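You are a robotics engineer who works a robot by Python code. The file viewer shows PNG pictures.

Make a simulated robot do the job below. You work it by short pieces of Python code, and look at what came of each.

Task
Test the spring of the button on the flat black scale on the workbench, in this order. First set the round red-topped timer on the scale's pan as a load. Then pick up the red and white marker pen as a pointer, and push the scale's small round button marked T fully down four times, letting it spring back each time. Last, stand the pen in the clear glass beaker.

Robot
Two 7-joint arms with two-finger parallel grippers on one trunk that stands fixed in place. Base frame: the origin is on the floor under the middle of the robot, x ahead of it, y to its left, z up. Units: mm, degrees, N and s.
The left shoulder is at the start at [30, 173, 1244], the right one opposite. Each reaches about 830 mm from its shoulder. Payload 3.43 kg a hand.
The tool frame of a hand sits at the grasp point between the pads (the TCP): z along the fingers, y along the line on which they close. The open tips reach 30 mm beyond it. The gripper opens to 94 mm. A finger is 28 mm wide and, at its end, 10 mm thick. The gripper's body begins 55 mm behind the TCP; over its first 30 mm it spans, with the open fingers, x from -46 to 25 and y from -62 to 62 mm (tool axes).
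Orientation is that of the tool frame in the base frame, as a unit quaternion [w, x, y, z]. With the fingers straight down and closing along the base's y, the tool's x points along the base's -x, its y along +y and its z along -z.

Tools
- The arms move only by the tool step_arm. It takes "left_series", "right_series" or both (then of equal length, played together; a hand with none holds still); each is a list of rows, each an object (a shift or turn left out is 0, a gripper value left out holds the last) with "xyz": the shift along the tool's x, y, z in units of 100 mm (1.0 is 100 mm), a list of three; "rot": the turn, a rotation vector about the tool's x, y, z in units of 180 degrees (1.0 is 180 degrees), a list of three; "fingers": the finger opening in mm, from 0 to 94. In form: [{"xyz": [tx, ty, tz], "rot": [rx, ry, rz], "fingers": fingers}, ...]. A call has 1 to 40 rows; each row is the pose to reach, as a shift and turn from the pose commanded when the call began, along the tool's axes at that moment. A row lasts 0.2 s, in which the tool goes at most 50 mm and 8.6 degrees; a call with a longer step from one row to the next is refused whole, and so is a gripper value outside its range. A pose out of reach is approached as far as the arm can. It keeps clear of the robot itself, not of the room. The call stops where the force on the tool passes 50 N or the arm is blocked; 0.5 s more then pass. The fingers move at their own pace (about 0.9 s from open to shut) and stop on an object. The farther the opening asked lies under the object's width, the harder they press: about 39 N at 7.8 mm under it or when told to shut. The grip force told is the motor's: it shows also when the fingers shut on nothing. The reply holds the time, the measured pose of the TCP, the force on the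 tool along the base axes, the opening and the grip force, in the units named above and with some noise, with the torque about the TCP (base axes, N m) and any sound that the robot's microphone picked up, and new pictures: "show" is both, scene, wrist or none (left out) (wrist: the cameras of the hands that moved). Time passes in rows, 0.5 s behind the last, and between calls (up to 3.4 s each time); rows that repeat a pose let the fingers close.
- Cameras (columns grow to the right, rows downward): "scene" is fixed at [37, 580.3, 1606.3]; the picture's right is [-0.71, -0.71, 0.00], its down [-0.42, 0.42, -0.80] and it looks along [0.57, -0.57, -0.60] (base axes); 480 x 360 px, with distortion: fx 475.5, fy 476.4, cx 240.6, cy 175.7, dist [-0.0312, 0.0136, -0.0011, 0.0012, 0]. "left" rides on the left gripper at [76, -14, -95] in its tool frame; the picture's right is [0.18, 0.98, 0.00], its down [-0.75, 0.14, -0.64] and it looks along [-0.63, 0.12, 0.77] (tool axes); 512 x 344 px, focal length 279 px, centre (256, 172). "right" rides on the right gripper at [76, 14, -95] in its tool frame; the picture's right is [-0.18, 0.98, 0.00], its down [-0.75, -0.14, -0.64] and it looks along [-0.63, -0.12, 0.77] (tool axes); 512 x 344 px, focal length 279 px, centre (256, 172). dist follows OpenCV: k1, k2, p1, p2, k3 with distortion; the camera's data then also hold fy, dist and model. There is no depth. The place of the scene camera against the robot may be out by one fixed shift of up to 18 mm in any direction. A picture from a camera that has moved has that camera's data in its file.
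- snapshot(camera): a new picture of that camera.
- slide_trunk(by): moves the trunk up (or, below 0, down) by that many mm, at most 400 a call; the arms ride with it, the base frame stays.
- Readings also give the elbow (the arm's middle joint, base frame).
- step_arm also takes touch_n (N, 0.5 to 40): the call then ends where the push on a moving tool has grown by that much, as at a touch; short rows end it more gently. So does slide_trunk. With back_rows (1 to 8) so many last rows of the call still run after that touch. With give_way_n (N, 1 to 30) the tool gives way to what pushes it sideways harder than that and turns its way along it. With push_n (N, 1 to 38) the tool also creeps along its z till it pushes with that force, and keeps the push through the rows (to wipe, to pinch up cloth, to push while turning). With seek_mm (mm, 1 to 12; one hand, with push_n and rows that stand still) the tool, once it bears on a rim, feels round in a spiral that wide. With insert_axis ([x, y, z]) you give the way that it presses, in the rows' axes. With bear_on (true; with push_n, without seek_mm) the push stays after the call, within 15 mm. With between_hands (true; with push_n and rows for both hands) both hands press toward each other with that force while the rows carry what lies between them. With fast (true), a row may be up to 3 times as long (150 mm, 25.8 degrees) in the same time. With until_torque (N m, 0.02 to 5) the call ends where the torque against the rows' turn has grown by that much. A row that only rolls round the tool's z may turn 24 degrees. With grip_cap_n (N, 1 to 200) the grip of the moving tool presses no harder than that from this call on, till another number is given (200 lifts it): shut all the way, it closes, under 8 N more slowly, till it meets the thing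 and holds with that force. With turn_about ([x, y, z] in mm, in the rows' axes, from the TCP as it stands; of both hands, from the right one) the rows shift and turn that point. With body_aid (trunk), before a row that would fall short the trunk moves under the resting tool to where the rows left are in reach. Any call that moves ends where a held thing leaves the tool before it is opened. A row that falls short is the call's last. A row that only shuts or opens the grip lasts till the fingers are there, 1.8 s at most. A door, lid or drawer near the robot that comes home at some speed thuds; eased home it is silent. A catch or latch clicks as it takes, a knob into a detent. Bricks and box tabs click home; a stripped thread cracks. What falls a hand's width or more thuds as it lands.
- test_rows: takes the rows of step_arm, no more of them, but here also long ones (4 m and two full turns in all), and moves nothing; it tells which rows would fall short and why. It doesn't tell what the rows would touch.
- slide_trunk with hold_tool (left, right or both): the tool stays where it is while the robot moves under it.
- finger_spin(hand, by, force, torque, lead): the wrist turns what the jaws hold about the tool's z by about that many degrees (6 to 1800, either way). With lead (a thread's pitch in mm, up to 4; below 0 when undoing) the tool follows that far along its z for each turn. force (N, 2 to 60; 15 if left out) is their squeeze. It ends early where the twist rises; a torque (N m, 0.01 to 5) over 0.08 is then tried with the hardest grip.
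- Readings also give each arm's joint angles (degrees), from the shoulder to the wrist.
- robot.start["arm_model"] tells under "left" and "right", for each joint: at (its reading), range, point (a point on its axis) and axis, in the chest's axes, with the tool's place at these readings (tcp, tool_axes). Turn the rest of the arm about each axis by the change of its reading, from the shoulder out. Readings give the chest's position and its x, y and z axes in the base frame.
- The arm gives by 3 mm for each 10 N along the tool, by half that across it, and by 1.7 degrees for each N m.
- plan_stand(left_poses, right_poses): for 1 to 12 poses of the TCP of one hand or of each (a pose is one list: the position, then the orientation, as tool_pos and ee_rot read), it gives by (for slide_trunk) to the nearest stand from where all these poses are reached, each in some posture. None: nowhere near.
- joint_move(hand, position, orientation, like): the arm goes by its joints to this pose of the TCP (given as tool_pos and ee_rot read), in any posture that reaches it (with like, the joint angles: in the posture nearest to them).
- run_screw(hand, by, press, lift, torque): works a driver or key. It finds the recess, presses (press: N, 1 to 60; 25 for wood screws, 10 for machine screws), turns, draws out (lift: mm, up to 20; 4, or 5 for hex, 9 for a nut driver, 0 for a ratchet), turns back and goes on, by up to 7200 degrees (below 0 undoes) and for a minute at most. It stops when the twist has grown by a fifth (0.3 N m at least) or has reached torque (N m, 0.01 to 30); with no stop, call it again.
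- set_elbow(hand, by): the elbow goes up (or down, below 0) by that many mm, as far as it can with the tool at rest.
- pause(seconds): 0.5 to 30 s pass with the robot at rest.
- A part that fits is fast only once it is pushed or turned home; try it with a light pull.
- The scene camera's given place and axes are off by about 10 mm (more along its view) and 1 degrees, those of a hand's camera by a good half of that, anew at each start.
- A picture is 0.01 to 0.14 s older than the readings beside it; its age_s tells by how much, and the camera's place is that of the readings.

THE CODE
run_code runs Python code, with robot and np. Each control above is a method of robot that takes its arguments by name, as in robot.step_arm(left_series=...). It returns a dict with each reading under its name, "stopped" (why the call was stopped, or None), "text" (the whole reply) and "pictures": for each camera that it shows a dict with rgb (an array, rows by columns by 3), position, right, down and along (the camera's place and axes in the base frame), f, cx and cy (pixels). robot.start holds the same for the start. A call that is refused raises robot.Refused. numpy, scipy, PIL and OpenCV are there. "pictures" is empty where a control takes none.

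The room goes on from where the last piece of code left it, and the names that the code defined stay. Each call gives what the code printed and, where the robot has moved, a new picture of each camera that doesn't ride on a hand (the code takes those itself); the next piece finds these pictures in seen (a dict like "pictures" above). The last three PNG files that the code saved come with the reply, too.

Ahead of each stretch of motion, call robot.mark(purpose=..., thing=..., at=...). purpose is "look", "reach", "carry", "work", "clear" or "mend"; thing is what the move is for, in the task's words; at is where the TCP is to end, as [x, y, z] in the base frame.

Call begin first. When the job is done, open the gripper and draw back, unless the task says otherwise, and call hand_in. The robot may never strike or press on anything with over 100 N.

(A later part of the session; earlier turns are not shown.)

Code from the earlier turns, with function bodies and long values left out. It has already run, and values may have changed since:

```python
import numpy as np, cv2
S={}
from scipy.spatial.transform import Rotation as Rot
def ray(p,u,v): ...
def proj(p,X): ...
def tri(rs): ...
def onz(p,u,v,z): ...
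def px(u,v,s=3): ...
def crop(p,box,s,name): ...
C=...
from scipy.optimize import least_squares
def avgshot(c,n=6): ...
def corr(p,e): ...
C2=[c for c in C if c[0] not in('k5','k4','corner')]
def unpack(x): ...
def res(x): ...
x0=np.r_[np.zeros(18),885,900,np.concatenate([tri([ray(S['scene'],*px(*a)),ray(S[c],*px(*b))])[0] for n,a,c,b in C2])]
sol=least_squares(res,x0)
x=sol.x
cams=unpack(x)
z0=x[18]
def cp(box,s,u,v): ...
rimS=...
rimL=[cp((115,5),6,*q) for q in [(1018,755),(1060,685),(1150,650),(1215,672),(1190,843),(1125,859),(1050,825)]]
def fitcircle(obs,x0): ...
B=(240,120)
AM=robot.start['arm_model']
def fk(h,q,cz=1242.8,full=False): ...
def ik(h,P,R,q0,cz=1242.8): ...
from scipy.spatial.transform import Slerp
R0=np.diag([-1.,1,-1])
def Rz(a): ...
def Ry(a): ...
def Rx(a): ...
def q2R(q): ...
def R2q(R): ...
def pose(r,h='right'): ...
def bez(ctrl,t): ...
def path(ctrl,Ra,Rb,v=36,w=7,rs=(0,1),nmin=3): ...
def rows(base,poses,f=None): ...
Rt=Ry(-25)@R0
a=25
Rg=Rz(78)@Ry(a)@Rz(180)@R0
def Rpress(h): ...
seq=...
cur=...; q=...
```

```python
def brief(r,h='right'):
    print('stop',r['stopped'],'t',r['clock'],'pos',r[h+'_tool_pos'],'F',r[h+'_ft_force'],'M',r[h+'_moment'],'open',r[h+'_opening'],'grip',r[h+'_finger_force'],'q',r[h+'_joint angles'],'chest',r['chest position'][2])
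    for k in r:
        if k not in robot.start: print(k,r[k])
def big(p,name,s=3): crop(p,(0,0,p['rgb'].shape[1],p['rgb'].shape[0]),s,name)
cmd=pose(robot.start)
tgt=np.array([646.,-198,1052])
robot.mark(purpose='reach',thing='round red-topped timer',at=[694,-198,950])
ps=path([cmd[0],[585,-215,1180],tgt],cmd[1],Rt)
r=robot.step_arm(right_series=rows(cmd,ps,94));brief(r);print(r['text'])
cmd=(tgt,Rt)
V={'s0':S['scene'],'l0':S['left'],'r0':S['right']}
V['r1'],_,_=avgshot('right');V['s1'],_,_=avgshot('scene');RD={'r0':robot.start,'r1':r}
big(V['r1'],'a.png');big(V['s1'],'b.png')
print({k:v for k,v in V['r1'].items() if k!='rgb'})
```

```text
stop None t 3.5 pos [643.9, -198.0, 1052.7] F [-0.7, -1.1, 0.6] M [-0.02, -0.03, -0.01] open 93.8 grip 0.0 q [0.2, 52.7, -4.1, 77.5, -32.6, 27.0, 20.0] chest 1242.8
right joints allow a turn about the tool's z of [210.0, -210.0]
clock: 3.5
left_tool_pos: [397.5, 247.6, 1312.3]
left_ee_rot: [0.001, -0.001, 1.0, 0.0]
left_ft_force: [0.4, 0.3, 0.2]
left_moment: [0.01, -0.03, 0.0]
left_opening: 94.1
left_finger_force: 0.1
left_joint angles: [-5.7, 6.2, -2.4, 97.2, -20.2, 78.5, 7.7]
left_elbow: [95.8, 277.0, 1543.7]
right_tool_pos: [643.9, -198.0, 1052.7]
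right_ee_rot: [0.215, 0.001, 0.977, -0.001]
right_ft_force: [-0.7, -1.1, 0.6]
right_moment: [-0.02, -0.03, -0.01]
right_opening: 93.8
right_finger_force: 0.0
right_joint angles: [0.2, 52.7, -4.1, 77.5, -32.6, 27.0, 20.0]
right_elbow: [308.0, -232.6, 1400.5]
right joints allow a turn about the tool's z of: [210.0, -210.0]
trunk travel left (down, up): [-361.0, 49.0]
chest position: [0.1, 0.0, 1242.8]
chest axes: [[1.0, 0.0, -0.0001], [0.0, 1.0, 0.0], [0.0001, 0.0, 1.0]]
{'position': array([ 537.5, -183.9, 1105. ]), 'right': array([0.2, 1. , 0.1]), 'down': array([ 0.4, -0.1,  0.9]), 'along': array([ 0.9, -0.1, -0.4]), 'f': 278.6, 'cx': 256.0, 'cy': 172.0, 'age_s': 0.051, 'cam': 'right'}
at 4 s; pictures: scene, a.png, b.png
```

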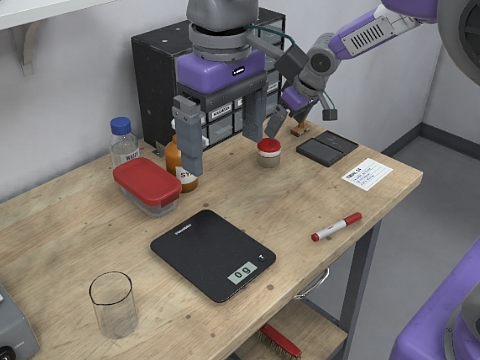

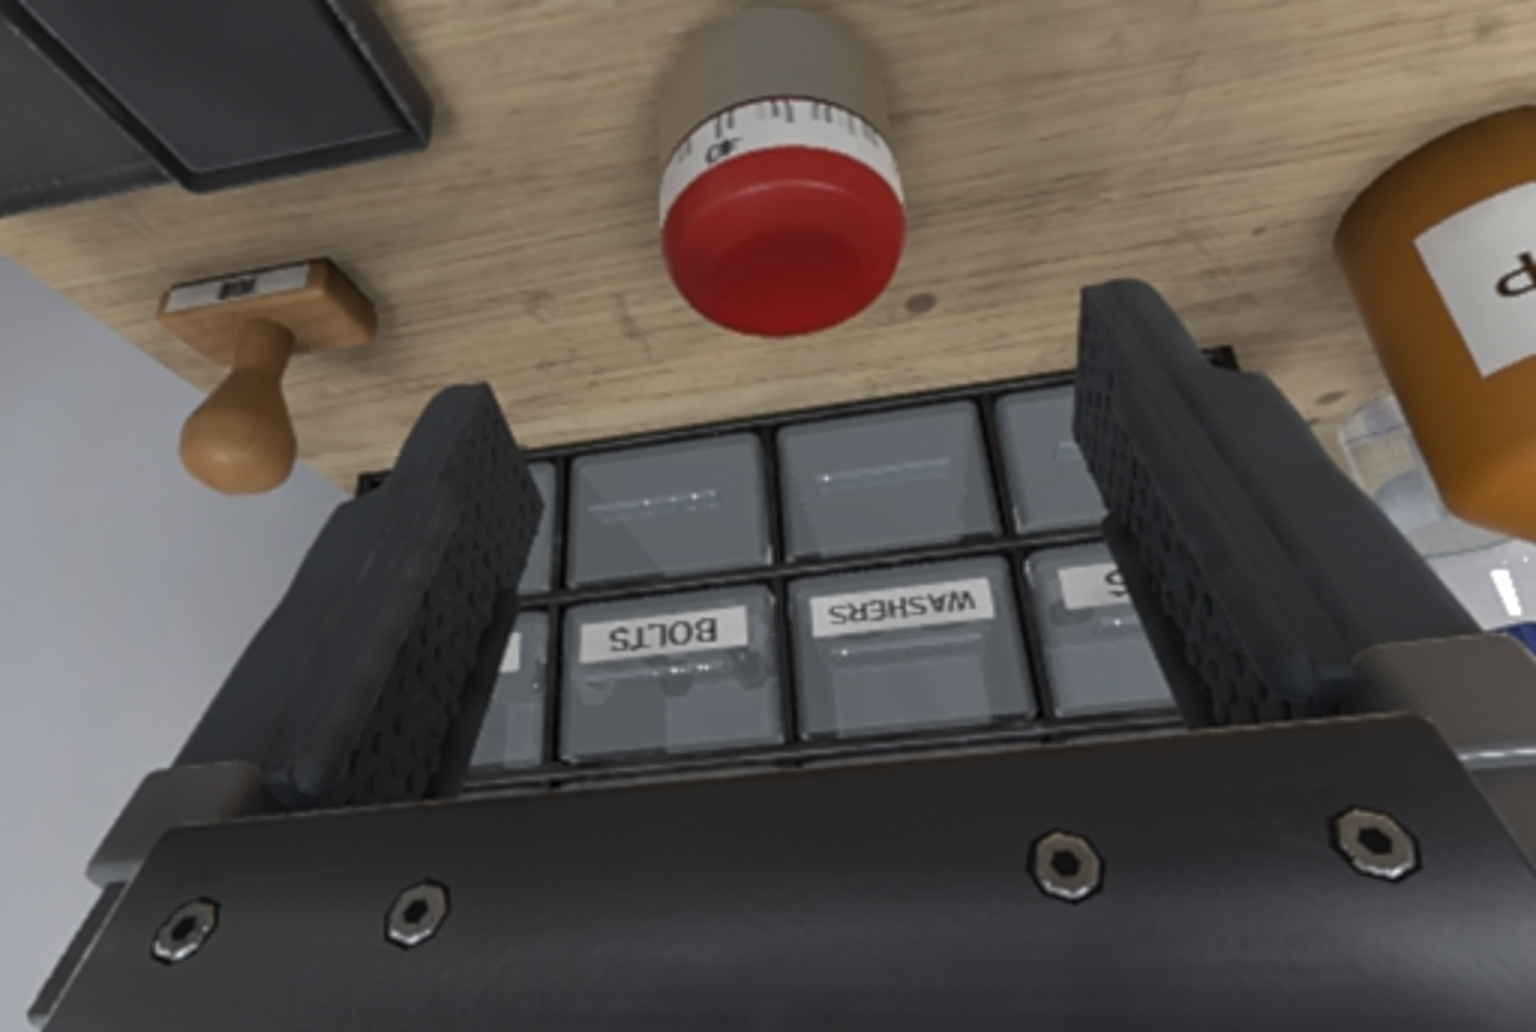

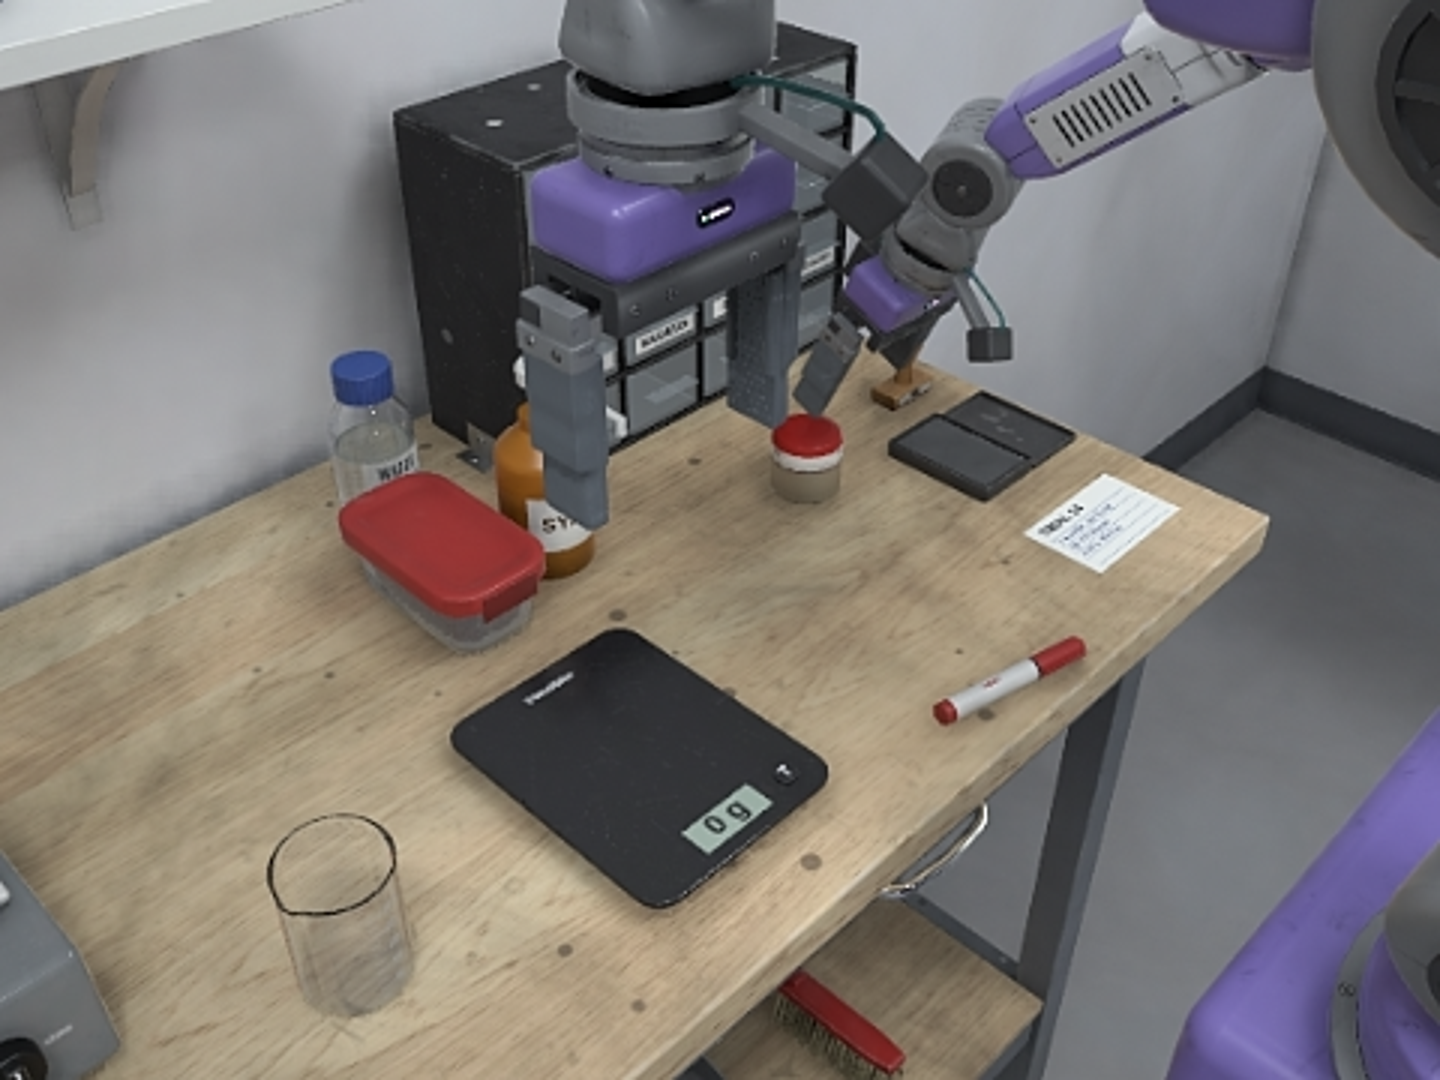

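```python
OB={}
def ob(n,v,u,w,s=3,box=(0,0)): OB.setdefault(n,{})[v]=np.array(cp(box,s,u,w))
for n,a_,c,b in C2: ob(n,'s0',*a_); ob(n,c[0]+'0',*b)
ob('k5','s0',695,461);ob('k5','r1',919,302);ob('stamp','r1',238,443)
ob('pad','r1',428,146);ob('pad','r0',1031,582);ob('pad','s0',889,441)
ob('k11','r1',630,326);ob('k11','r0',1051,658)
ob('k12','s0',618,615)
def toolcam(p,P,R):
    q=dict(p);q['position']=R.T@(p['position']-P)
    for k in('right','down','along'): q[k]=R.T@p[k]
    return q
np.set_printoptions(precision=3)
for v in('r0','r1'):
    tc=toolcam(V[v],*pose(RD[v]));print({k:tc[k] for k in('position','right','down','along')})
np.set_printoptions(precision=1)
TC={'right':dict(position=np.array([76.,14,-95]),right=np.array([-.1843,.9829,0]),down=np.array([-.7537,-.1413,-.6418]),along=np.array([-.6308,-.1183,.7668]),f=278.6,cx=256.,cy=172.),
 'left':dict(position=np.array([76.,-14,-95]),right=np.array([.1843,.9829,0]),down=np.array([-.7537,.1413,-.6418]),along=np.array([-.6308,.1183,.7668]),f=278.6,cx=256.,cy=172.)}
def ony(p,u,v,y):
    o,d=ray(p,u,v);return o+d*(y-o[1])/d[1]
for q,y in [((488,383),-47),((543,505),-47),((1083,288),47),((1075,437),47)]: print('R',ony(TC['right'],*px(*q),y))
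for q,y in [((491,295),-47),((493,440),-47),((1060,392),47),((1003,512),47)]: print('L',ony(TC['left'],*px(*q),y))
crop(V['s1'],(200,90,250,130),20,'a.png')
crop(V['s1'],(255,40,350,145),10,'b.png')
```

```text
{'position': array([ 75. ,  14.1, -94. ]), 'right': array([-0.184,  0.983, -0.001]), 'down': array([-0.754, -0.141, -0.642]), 'along': array([-0.631, -0.117,  0.767])}
{'position': array([ 74.637,  13.767, -92.168]), 'right': array([-0.185,  0.983, -0.001]), 'down': array([-0.753, -0.142, -0.643]), 'along': array([-0.632, -0.118,  0.766])}
R [ 11.9 -47.   29.5]
R [-15.  -47.   28.9]
R [19.8 47.  12.4]
R [-5.  47.  12.1]
L [ 10.1 -47.   30.7]
L [-17.6 -47.   29.3]
L [13.  47.  24.8]
L [-13.3  47.   24.7]
at 4 s; pictures: a.png, b.png
```

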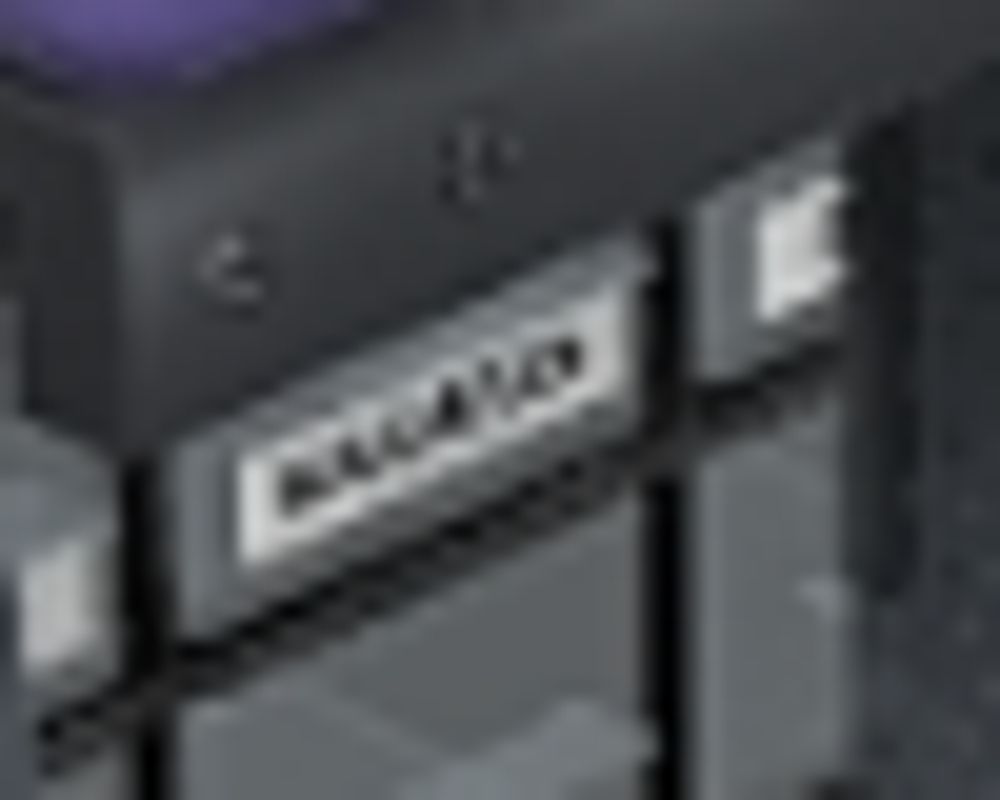

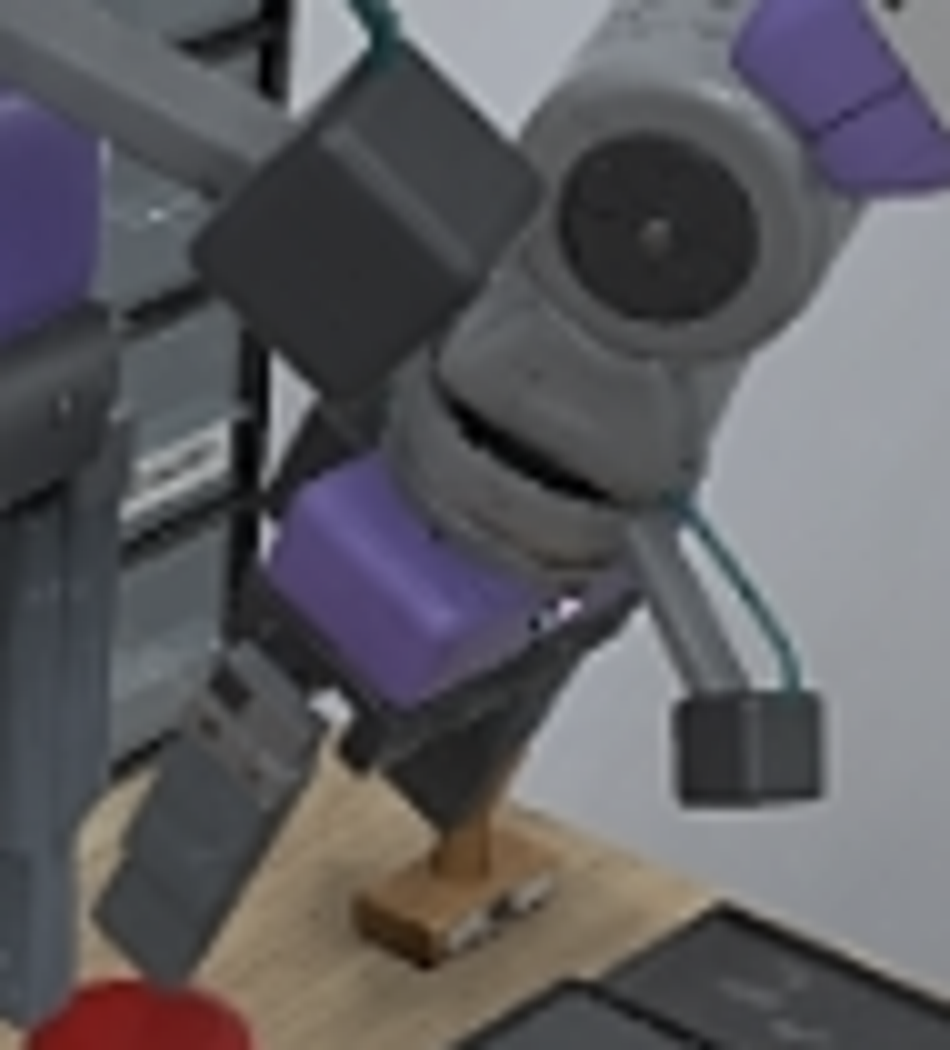

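```python
for n,a_,b in [('w1',(240,462),(995,617)),('w2',(243,568),(986,577)),('w3',(622,280),(812,638)),('w4',(622,385),(810,601)),('w5',(758,212),(748,645)),('w6',(760,325),(746,604))]:
    ob(n,'s0',*a_,s=20,box=(200,90));ob(n,'r1',*b)
def ortho(R):
    U,_,Vt=np.linalg.svd(R);return U@Vt
def campose(p):
    t=TC[p['cam']];Rc=ortho(np.array([p['right'],p['down'],p['along']]).T);Rl=ortho(np.array([t['right'],t['down'],t['along']]).T)
    R=Rc@Rl.T;return p['position']-R@t['position'],R
FT=[('right',(488,383),(1,-1)),('right',(543,505),(-1,-1)),('right',(1083,288),(1,1)),('right',(1075,437),(-1,1)),('left',(491,295),(1,-1)),('left',(493,440),(-1,-1)),('left',(1060,392),(1,1)),('left',(1003,512),(-1,1))]
SCR=[('right',[(184,930),(416,912),(1065,864),(1375,843)]),('left',[(263,803),(537,828),(1123,881),(1337,900)])]
SCRS=[cp((200,90),20,238,265),cp((200,90),20,478,160),px(753,256),cp((255,40),10,63,410)][::-1]
# finger tips in the scene camera: (view giving the pose, tool point, pixel, sigma)
KS=[('r1',(-13,54,30),cp((255,40),10,97,917),1.),('r1',(13,54,30),cp((255,40),10,172,990),1.),('l0',(-13.5,-47,30),px(727,404),1.5),('l0',(13.5,-47,30),px(772,428),1.5)]
def BA(verbose=True):
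    global E,LM,Z,CV
    names=[n for n in OB if len(OB[n])>1];views=sorted({v for n in names for v in OB[n]}-{'s0'})
    nv=len(views);o=28+6*nv
    def cv(x):
        Ee={c:x[6*i:6*i+6] for i,c in enumerate(['scene','left','right'])}
        d={'s0':corr(V['s0'],Ee['scene'])}
        for i,v in enumerate(views): d[v]=corr(V[v],Ee[V[v]['cam']]+x[28+6*i:34+6*i])
        return Ee,d
    def res(x):
        Ee,d=cv(x);out=[x[:6]/[8,8,12,.7,.7,.7],x[6:12]/[4,4,5,.4,.4,.4],x[12:18]/[4,4,5,.4,.4,.4],(x[20:22]-[13.3,29.5])/.7,(x[22:26]-[22,-62,15,45])/10,x[26:28]]
        out.append((x[28:o].reshape(-1,6)/[.5,.5,.5,.08,.08,.08]).ravel())
        tc={h:corr(TC[h],Ee[h]) for h in TC}
        for h,q,(sx,sy) in FT: out.append((proj(tc[h],[sx*x[20],sy*47,x[21]])-px(*q))/1.2)
        ys=[-x[25],-x[24],x[24],x[25]]
        for h,qs in SCR:
            for q,y in zip(qs,ys): out.append((proj(tc[h],[x[22],y,x[23]])-px(*q))/1.)
        P,R=campose(V['l0'])
        for q,y in zip(SCRS,ys): out.append((proj(d['s0'],P+R@[x[22],y,x[23]])-q)/.8)
        for v,t,q,sg in KS:
            P,R=campose(V[v]);out.append((proj(d['s0'],P+R@np.array(t))-q)/sg)
        for i,n in enumerate(names):
            X=x[o+3*i:o+3*i+3]
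            for v,q in OB[n].items(): out.append((proj(d[v],X)-q)/.5)
            if n[0] in 'kc': out.append([(X[2]-x[18])/.3])
            if n[0]=='d': out.append([(X[2]-x[19])/.3])
        return np.concatenate(out)
    x0=np.r_[np.zeros(18),905,922,13.3,29.5,22,-62,20,40,0,0,np.zeros(6*nv),np.concatenate([tri([ray(V[v],*q) for v,q in OB[n].items()])[0] for n in names])]
    s=least_squares(res,x0,loss='soft_l1',f_scale=2,x_scale='jac');x=s.x
    E,CV=cv(x);LM={n:x[o+3*i:o+3*i+3] for i,n in enumerate(names)};Z=x[18:20]
    sd=np.sqrt(np.diag(np.linalg.inv(s.jac.T@s.jac)))
    print('cost',s.cost,E,'Z',Z,sd[18:20],x[20:26])
    for n in names:
        e={v:round(float(np.linalg.norm(proj(CV[v],LM[n])-q)),1) for v,q in OB[n].items()}
        if verbose or max(e.values())>1: print(n,LM[n],e)
BA()
ring=[px(*q) for q in [(663,190),(680,143),(720,110),(775,96),(830,103),(875,130),(897,170)]]
ringS=[cp(B,8,*q) for q in [(150,268),(185,292),(235,299),(285,292),(318,270)]]
print('ring bottom',fitcircle([(CV['r1'],ring),(CV['s0'],ringS)],[696,-198,935,30]))
ring=[px(*q) for q in [(664,225),(690,183),(740,154),(790,145),(840,153),(885,183),(904,220)]]
ringS=[cp(B,8,*q) for q in [(142,225),(180,252),(235,260),(290,250),(325,222)]]
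print('ring top',fitcircle([(CV['r1'],ring),(CV['s0'],ringS)],[696,-198,950,30]))
print('base front',onz(CV['r1'],*px(775,7),Z[0]))
```

```text
cost 21.216699057521506 {'scene': array([-7.1, -0.1, -5.1,  0.5,  0.8,  0.2]), 'left': array([-1.2, -4. ,  0.6, -0.5,  0.2,  0.1]), 'right': array([-1.1, -4.1,  6.1, -0.6, -0.5, -0.6])} Z [897.8 915.4] [1.6 2.7] [ 13.5  29.1  24.1 -62.6  21.2  38.6]
T [472.3  79.4 917.8] {'s0': 0.1, 'l0': 0.1}
k1 [421.6 112.4 897.8] {'s0': 1.0, 'l0': 0.5}
k2 [479.7 267.2 897.8] {'s0': 0.0, 'l0': 0.0}
k3 [419.9 262.8 897.8] {'s0': 0.2, 'l0': 0.2}
k6 [ 474.4 -119.2  897.8] {'s0': 0.1, 'r0': 0.1}
k7 [418.8 -76.9 897.8] {'s0': 0.3, 'r0': 0.2}
c1 [ 525.9 -276.4  897.8] {'s0': 0.4, 'r0': 0.3}
c2 [ 526.4 -403.   897.8] {'s0': 0.2, 'r0': 0.1}
c3 [ 450.2 -402.7  897.8] {'s0': 0.1, 'r0': 0.1}
c4 [ 450.5 -276.9  897.8] {'s0': 0.3, 'r0': 0.1}
d1 [484.8 165.  915.4] {'s0': 0.6, 'l0': 0.5}
d2 [485.2 104.  915.3] {'s0': 0.7, 'l0': 0.4}
d3 [460.  104.2 915.4] {'s0': 0.6, 'l0': 0.4}
d4 [458.8 164.9 915.4] {'s0': 0.6, 'l0': 0.4}
k8 [789.  229.8 897.8] {'s0': 0.2, 'l0': 0.3}
k9 [832.2 264.7 897.8] {'s0': 0.1, 'l0': 0.1}
k10 [716.1 185.1 897.8] {'s0': 0.2, 'l0': 0.2}
stamp [ 738.4 -380.3  956.8] {'s0': 0.5, 'r0': 0.6, 'r1': 0.4}
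k5 [ 798.9 -160.4  897.8] {'s0': 0.1, 'r1': 0.0}
pad [ 682.2 -288.7  913.1] {'r1': 0.2, 'r0': 0.7, 's0': 0.3}
k11 [ 784.8 -268.3  897.8] {'r1': 0.2, 'r0': 0.5}
w1 [ 858.4 -147.  1004.1] {'s0': 0.1, 'r1': 0.1}
w2 [ 859.1 -147.5  987.5] {'s0': 0.0, 'r1': 0.0}
w3 [ 858.8 -217.8 1004.2] {'s0': 0.2, 'r1': 0.1}
w4 [ 858.4 -217.2  988.9] {'s0': 0.3, 'r1': 0.1}
w5 [ 858.6 -243.5 1004.3] {'s0': 0.1, 'r1': 0.0}
w6 [ 857.9 -243.3  987.3] {'s0': 0.1, 'r1': 0.0}
ring bottom (array([ 701.9, -199.9,  933.5,   30.1]), np.float64(0.5857915819456352))
ring top (array([ 704. , -200.4,  947.4,   30.7]), np.float64(0.5527851580114884))
base front [ 675.5 -194.3  897.8]
at 4 s; pictures: none, as the robot has not moved
```

```python
tgt=np.array([698.5,-200.2,940])
robot.mark(purpose='reach',thing='round red-topped timer',at=tgt.tolist())
ps=path([cmd[0],tgt],cmd[1],Rt,v=26)
ps.append(ps[-1])
r=robot.step_arm(right_series=rows(cmd,ps,[94]*(len(ps)-1)+[0]),grip_cap_n=22);brief(r)
cmd=(tgt,Rt)
V['r2'],_,_=avgshot('right');V['s2'],_,_=avgshot('scene');RD['r2']=r
print(campose(V['r2'])[0])
big(V['r2'],'a.png');crop(V['s2'],(220,80,340,190),8,'b.png')
```

```text
stop None t 7.2 pos [697.5, -201.5, 941.9] F [-0.2, 0.1, 0.1] M [-0.02, 0.01, 0.0] open 64.3 grip 18.7 q [6.2, 76.0, -0.4, 49.4, -30.8, 30.3, 12.9] chest 1242.8
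right joints allow a turn about the tool's z of [200.0, -200.0]
[ 698.2 -200.3  940.2]
at 7 s; pictures: scene, a.png, b.png
```

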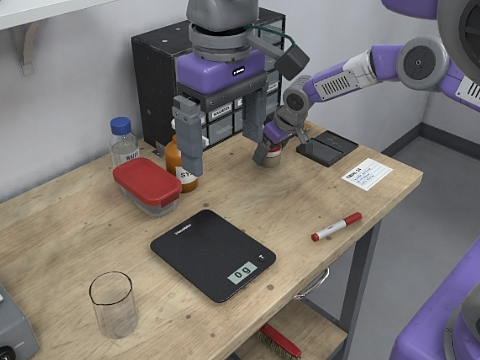

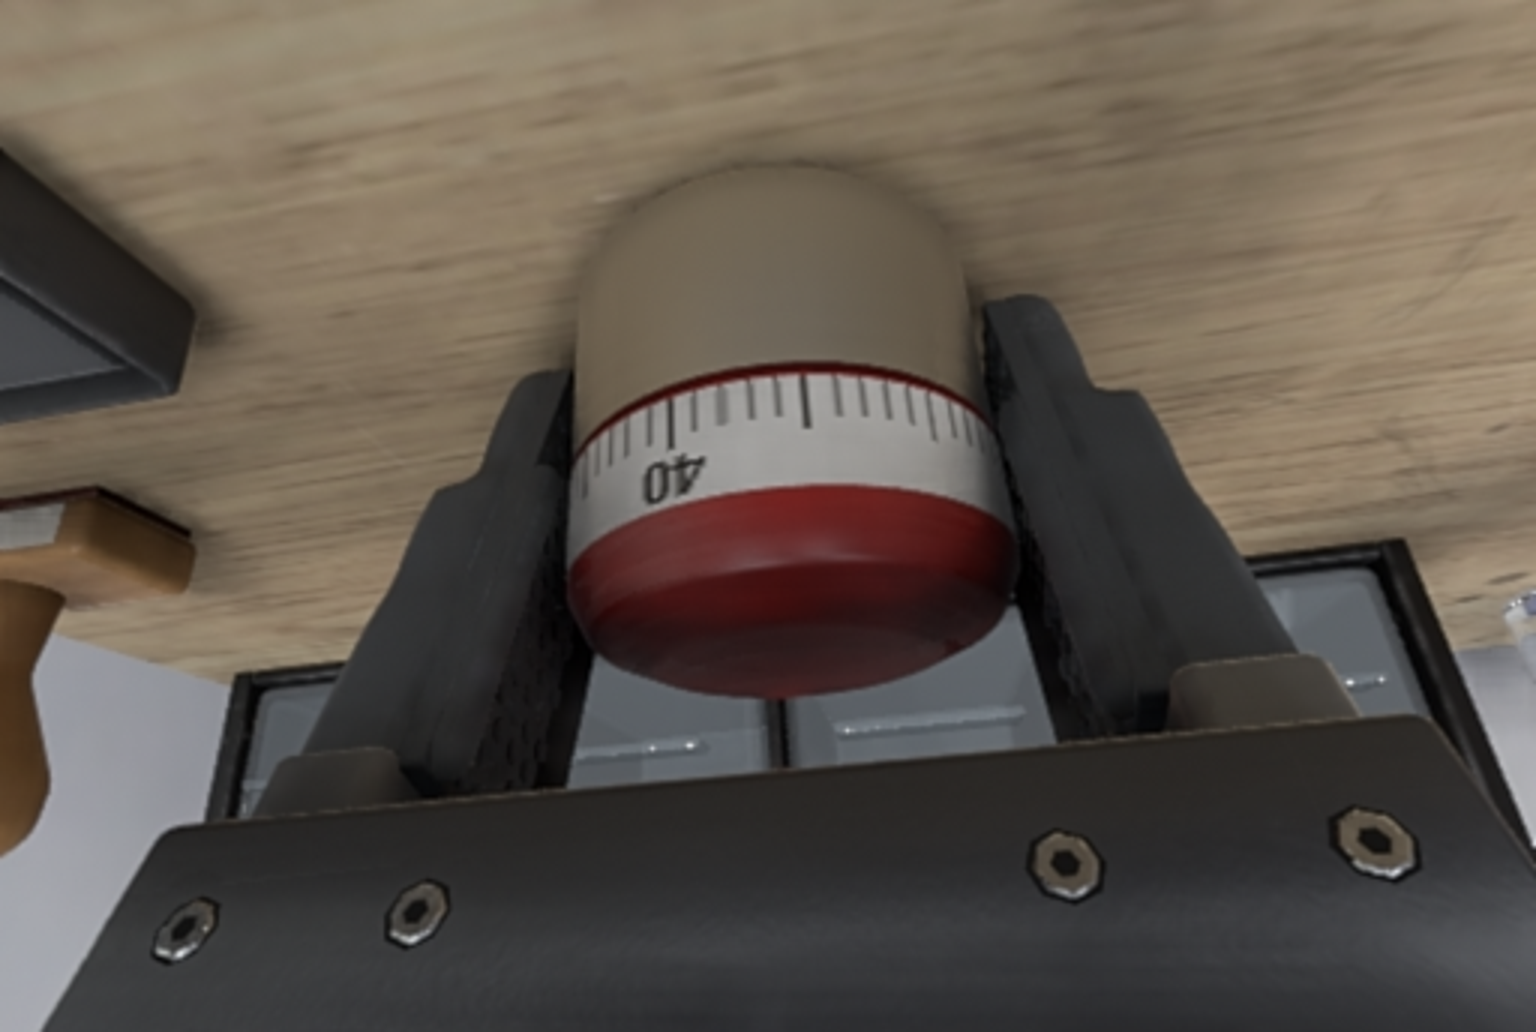

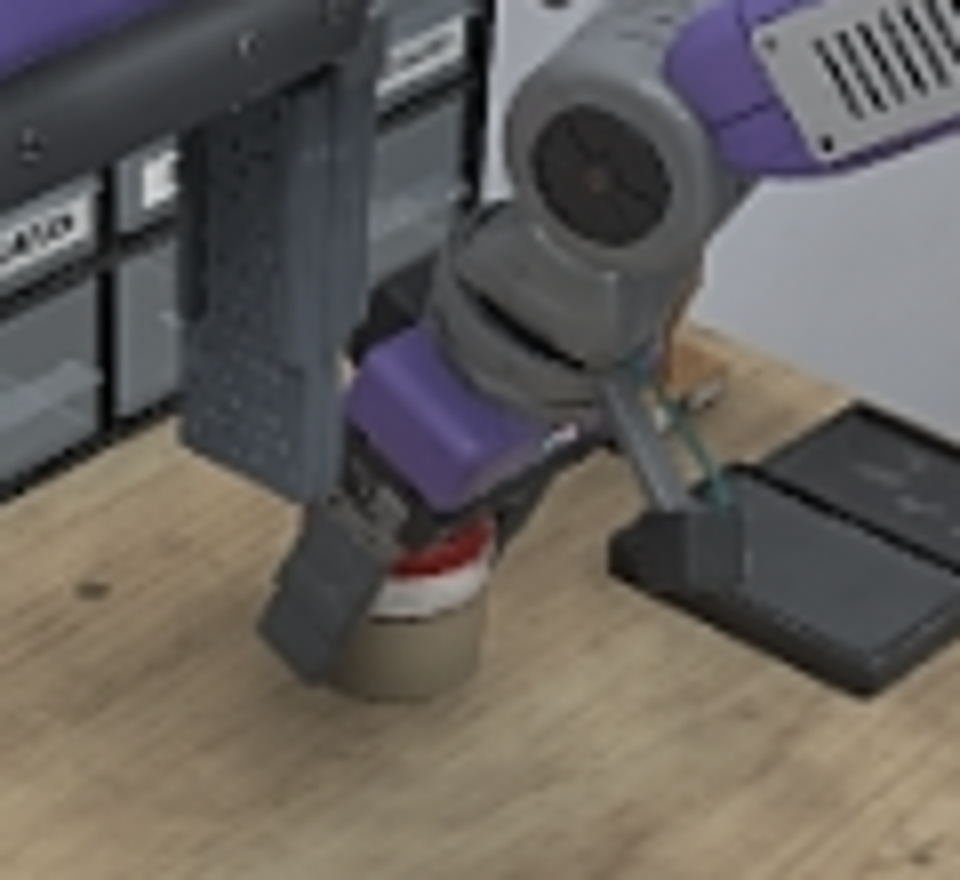

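```python
Rp=Rz(10)@Rt
tgt=np.array([570.,135,967])
robot.mark(purpose='carry',thing='round red-topped timer',at=[570,135,957.5])
ps=path([cmd[0],[680,-200,1050],[570,110,1060],tgt],cmd[1],Rp,v=32)
r=robot.step_arm(right_series=rows(cmd,ps));brief(r)
cmd=(tgt,Rp)
V['r3'],_,_=avgshot('right',3);V['s3'],_,_=avgshot('scene',3);RD['r3']=r
print(campose(V['r3'])[0])
big(V['r3'],'a.png');crop(V['s3'],(140,170,290,315),7,'b.png')
```

```text
stop None t 10.7 pos [570.7, 133.3, 967.8] F [0.3, -0.2, -1.3] M [-0.01, 0.02, 0.0] open 64.3 grip 23.8 q [-36.0, 76.9, -13.4, 70.2, -32.9, 24.0, 49.1] chest 1243.1
right joints allow a turn about the tool's z of [180.0, -240.0]
[571.5 133.9 966.9]
at 11 s; pictures: scene, a.png, b.png
```

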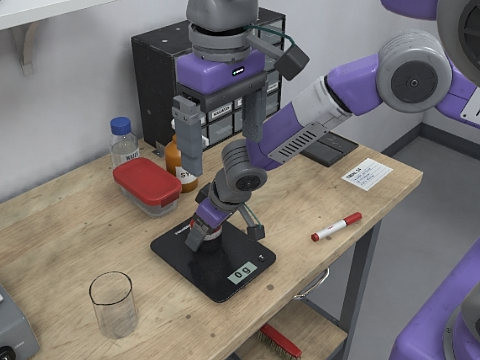

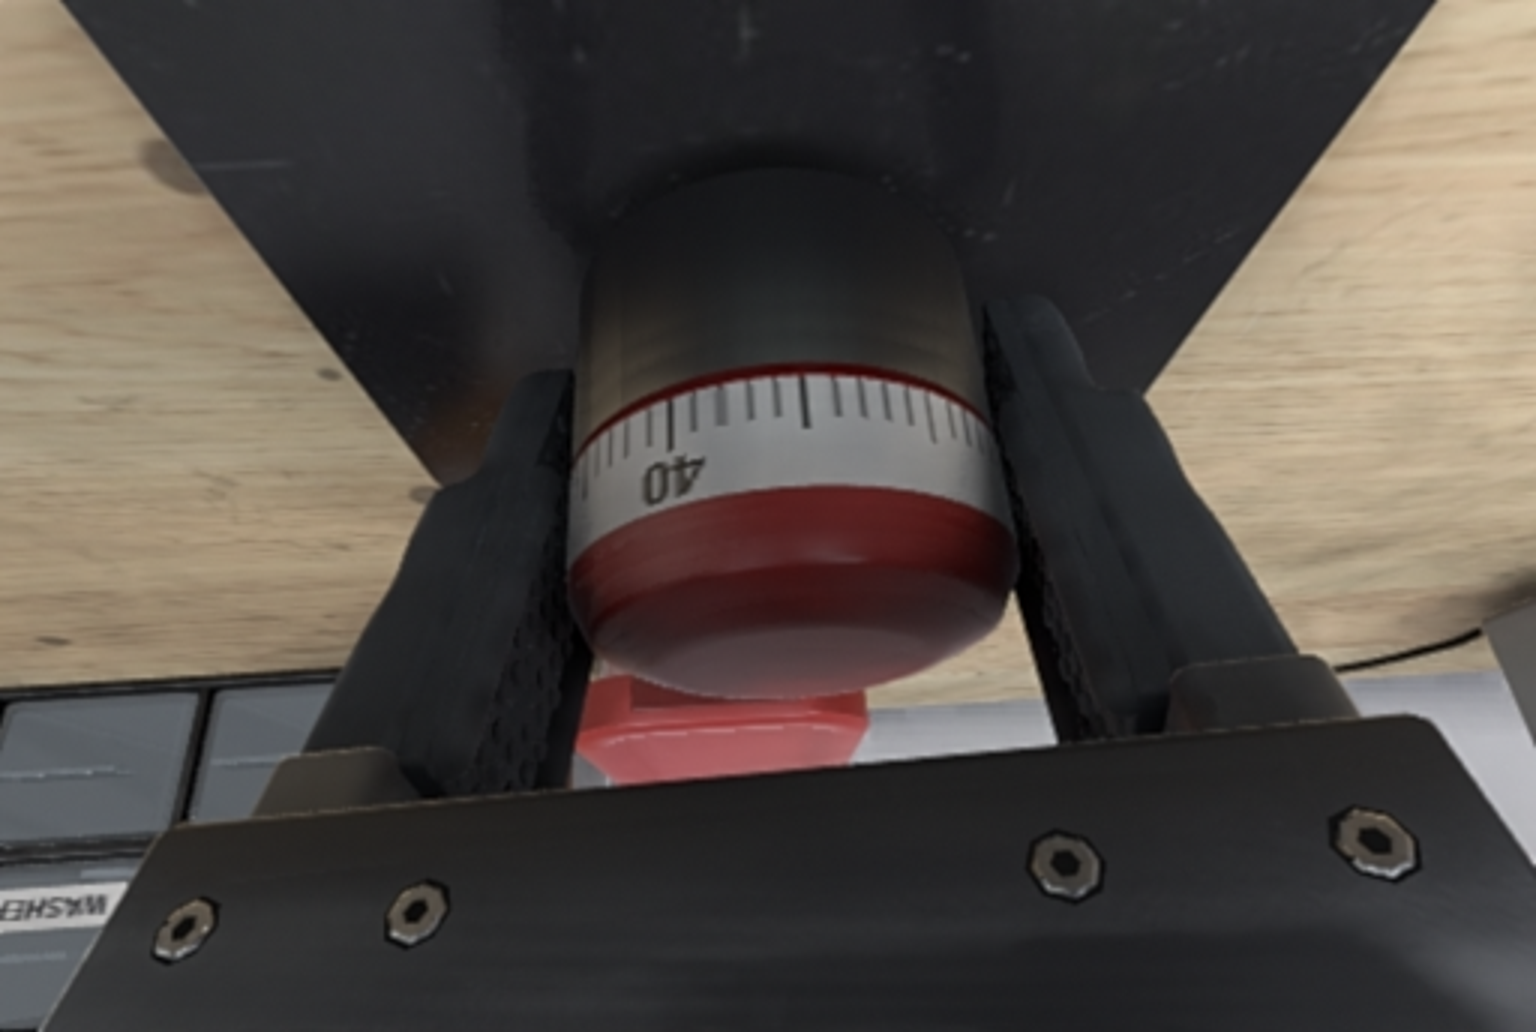

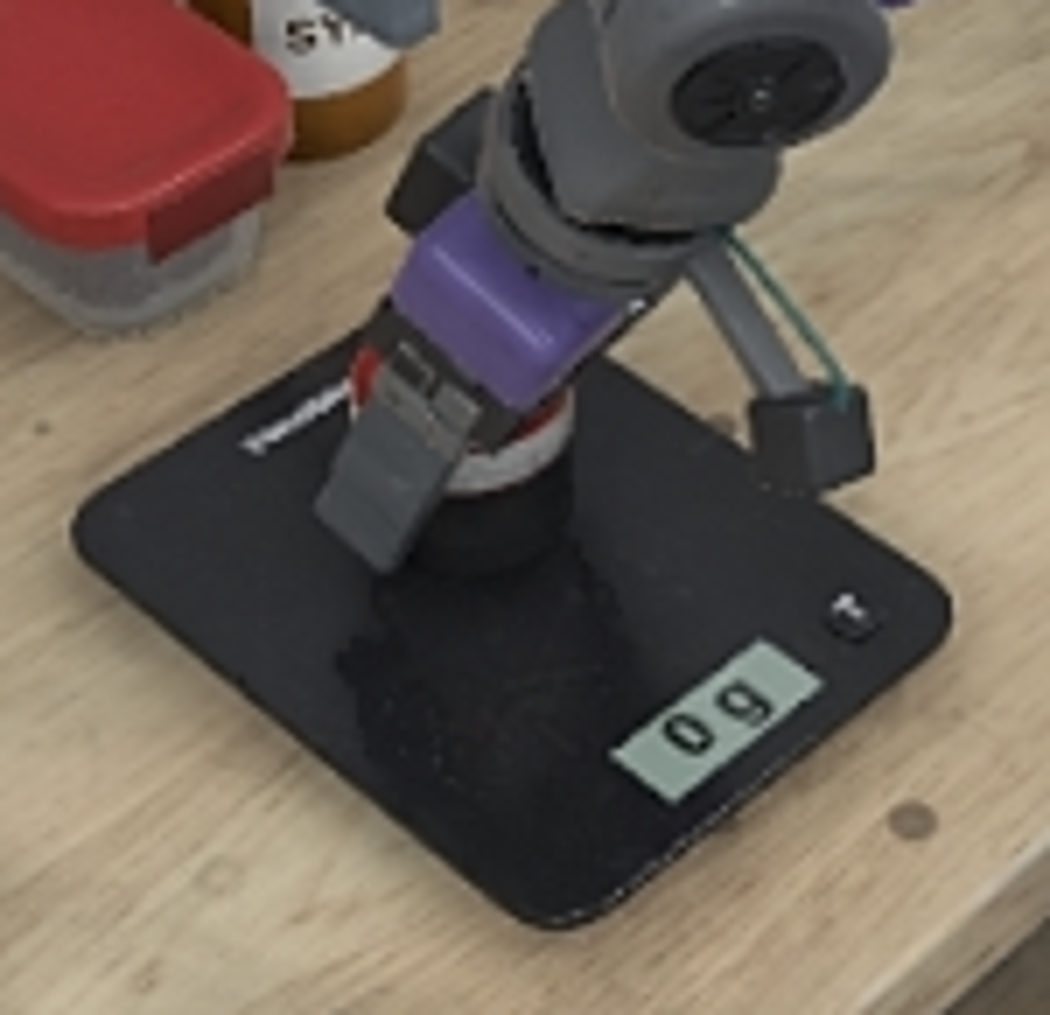

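```python
ps=[(cmd[0]-[0,0,d],Rp) for d in [2.5,4.5,6,7.2,8.4,9.6,10.8,12,13.2,14.4,15.6,16.8]]
r=robot.step_arm(right_series=rows(cmd,ps),touch_n=2.5);brief(r);print(r['text'][:300])
V['r4'],_,_=avgshot('right',3);V['s4'],_,_=avgshot('scene',3);RD['r4']=r
print(campose(V['r4'])[0])
big(V['r4'],'a.png',2);crop(V['s4'],(140,170,290,315),7,'b.png')
```

```text
stop stopped in row 7 (right hand): the force on the tool changed by as much as was asked; the commanded pose now lies on the row's line, as far along as the tool got t 12.7 pos [569.0, 134.9, 960.2] F [0.2, -0.3, 0.3] M [0.02, -0.04, 0.02] open 64.3 grip 23.8 q [-35.9, 78.1, -13.6, 69.5, -32.8, 23.5, 49.4] chest 1243.1
right joints allow a turn about the tool's z of [180.0, -240.0]
stopped in row 7 (right hand) the force on the tool changed by as much as was asked; the commanded pose now lies on the row's line, as far along as the tool got
clock: 12.7
left_tool_pos: [397.4, 247.7, 1312.3]
left_ee_rot: [0.001, -0.001, 1.0, 0.0]
left_ft_force: [-0.5, -0.1, 1.0]
left_moment: [-0.01, 0.03, 0.03]
left_opening: 94.1
left_finger_force: 0.1
left_joint angles: [-5.8, 6.2, -2.4, 97.1, -20.2, 78.6, 7.7]
left_elbow: [95.8, 277.0, 1543.7]
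right_to
[571.1 135.2 957.5]
at 13 s; pictures: scene, a.png, b.png
```

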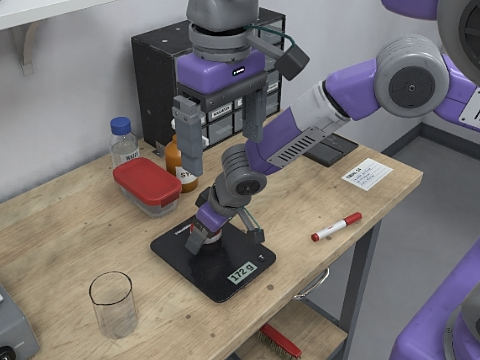

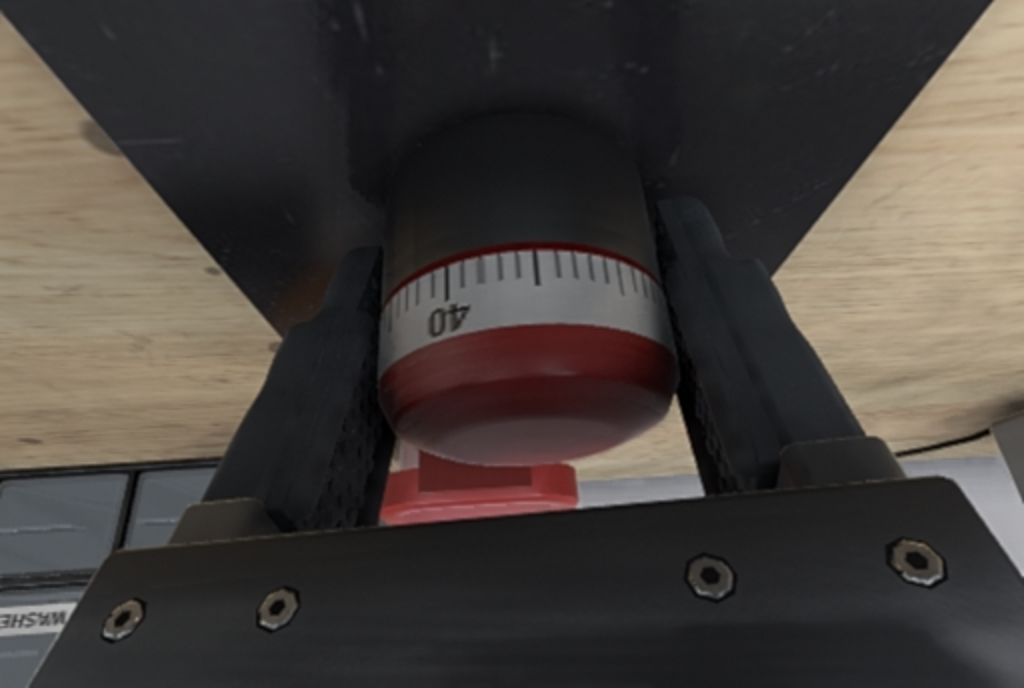

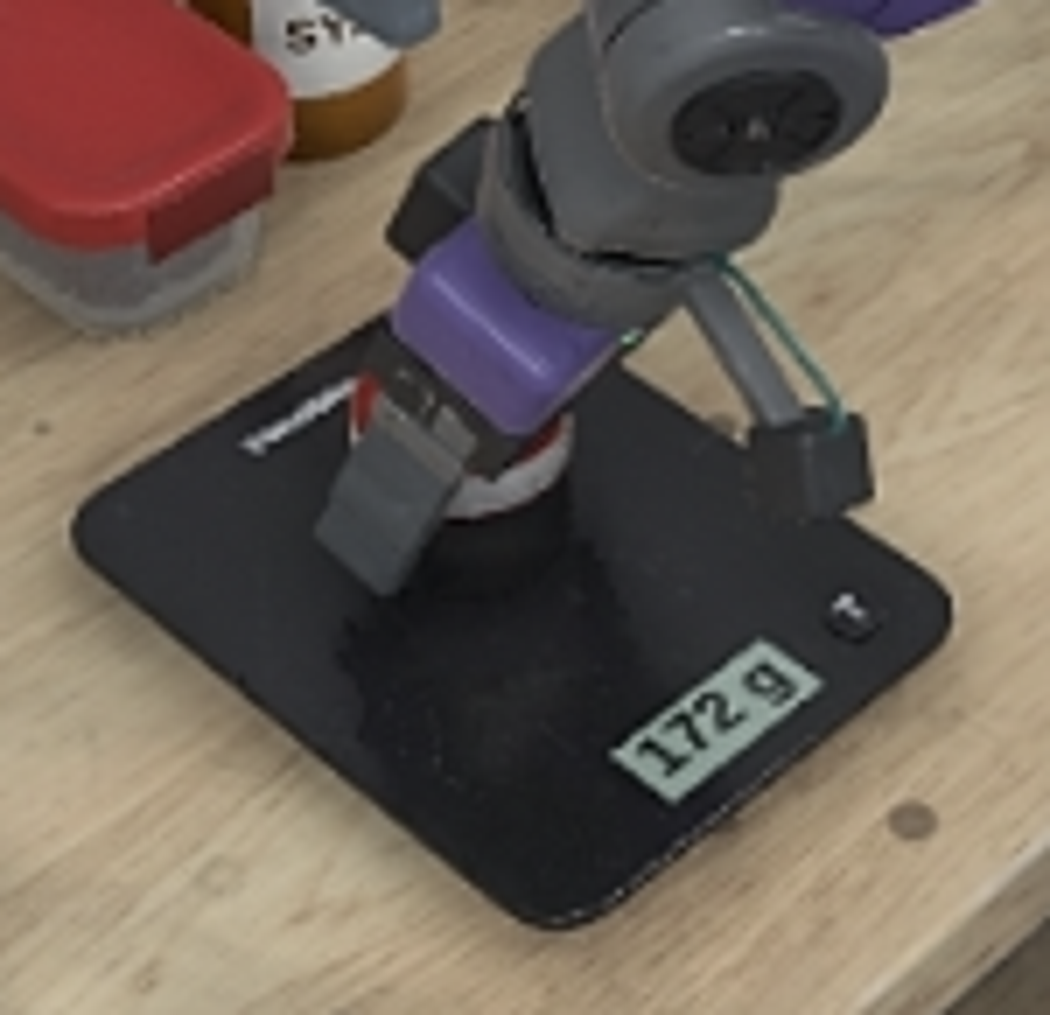

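```python
cmd=(np.array([570.,135,957.5]),Rp)
zt=Z[0]
butt=onz(CV['s0'],*cp(B,8,594,942),zt+8.5);cap=(onz(CV['s0'],*cp(B,8,957,763),zt+9)+onz(CV['r0'],*cp((412,20),10,160,250),zt+9))/2
pd=(cap-butt);pd[2]=0;print(butt,cap,np.linalg.norm(pd));pd/=np.linalg.norm(pd)
hy=np.degrees(np.arctan2(-pd[1],-pd[0]));print(hy)
a=25
Rg=Rz(hy)@Ry(a)@Rz(180)@R0
G=butt+pd*17;G[2]=zt+35
hov=G-Rg[:,2]*75
mid=np.array([522.,108,1048]);Rm=Slerp([0,1],Rot.from_matrix([Rp,Rg]))(0.12).as_matrix()
p1=[cmd]+path([cmd[0],[540,130,1025],mid],Rp,Rm,v=30,rs=(0.55,1))
p2=path([mid,[480,40,1085],[445,-20,1055],hov],Rm,Rg,v=32,w=7.6)
print(len(p1),len(p2),G,hov)
print(robot.test_rows(right_series=rows(cmd,p1+p2))['text'])
robot.mark(purpose='clear',thing='round red-topped timer',at=mid.tolist())
r=robot.step_arm(right_series=rows(cmd,p1,90));brief(r);cmd=(mid,Rm)
V['r5'],_,_=avgshot('right',3);RD['r5']=r
assert r['stopped'] is None
robot.mark(purpose='reach',thing='red and white marker pen',at=G.tolist())
r=robot.step_arm(right_series=rows(cmd,p2,44));brief(r);cmd=(hov,Rg)
V['r6'],_,_=avgshot('right',4);V['s6'],_,_=avgshot('scene',3);RD['r6']=r
print(campose(V['r6'])[0])
big(V['r5'],'a.png');big(V['r6'],'b.png');big(V['s6'],'c.png')
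```

```text
[438.2 -48.9 906.3] [ 409.2 -177.9  906.8] 132.22790408731194
77.3355924290805
7 16 [434.5 -65.5 932.8] [ 441.4  -34.6 1000.8]
every row is in reach
stop None t 15.0 pos [521.4, 106.4, 1047.5] F [0.1, 0.3, -0.5] M [0.04, 0.0, 0.03] open 89.7 grip 0.0 q [-48.0, 63.0, -21.9, 87.8, -28.4, 26.2, 62.7] chest 1243.1
right joints allow a turn about the tool's z of [170.0, -260.0]
stop None t 18.6 pos [440.5, -33.0, 1004.3] F [-0.2, 0.8, -0.6] M [0.02, -0.02, 0.0] open 43.7 grip 0.0 q [-52.2, 72.0, -41.5, 90.5, 4.0, 52.4, 126.8] chest 1243.4
right joints allow a turn about the tool's z of [80.0, -340.0]
[ 443.7  -34.6 1002.8]
at 19 s; pictures: scene, a.png, b.png, c.png
```

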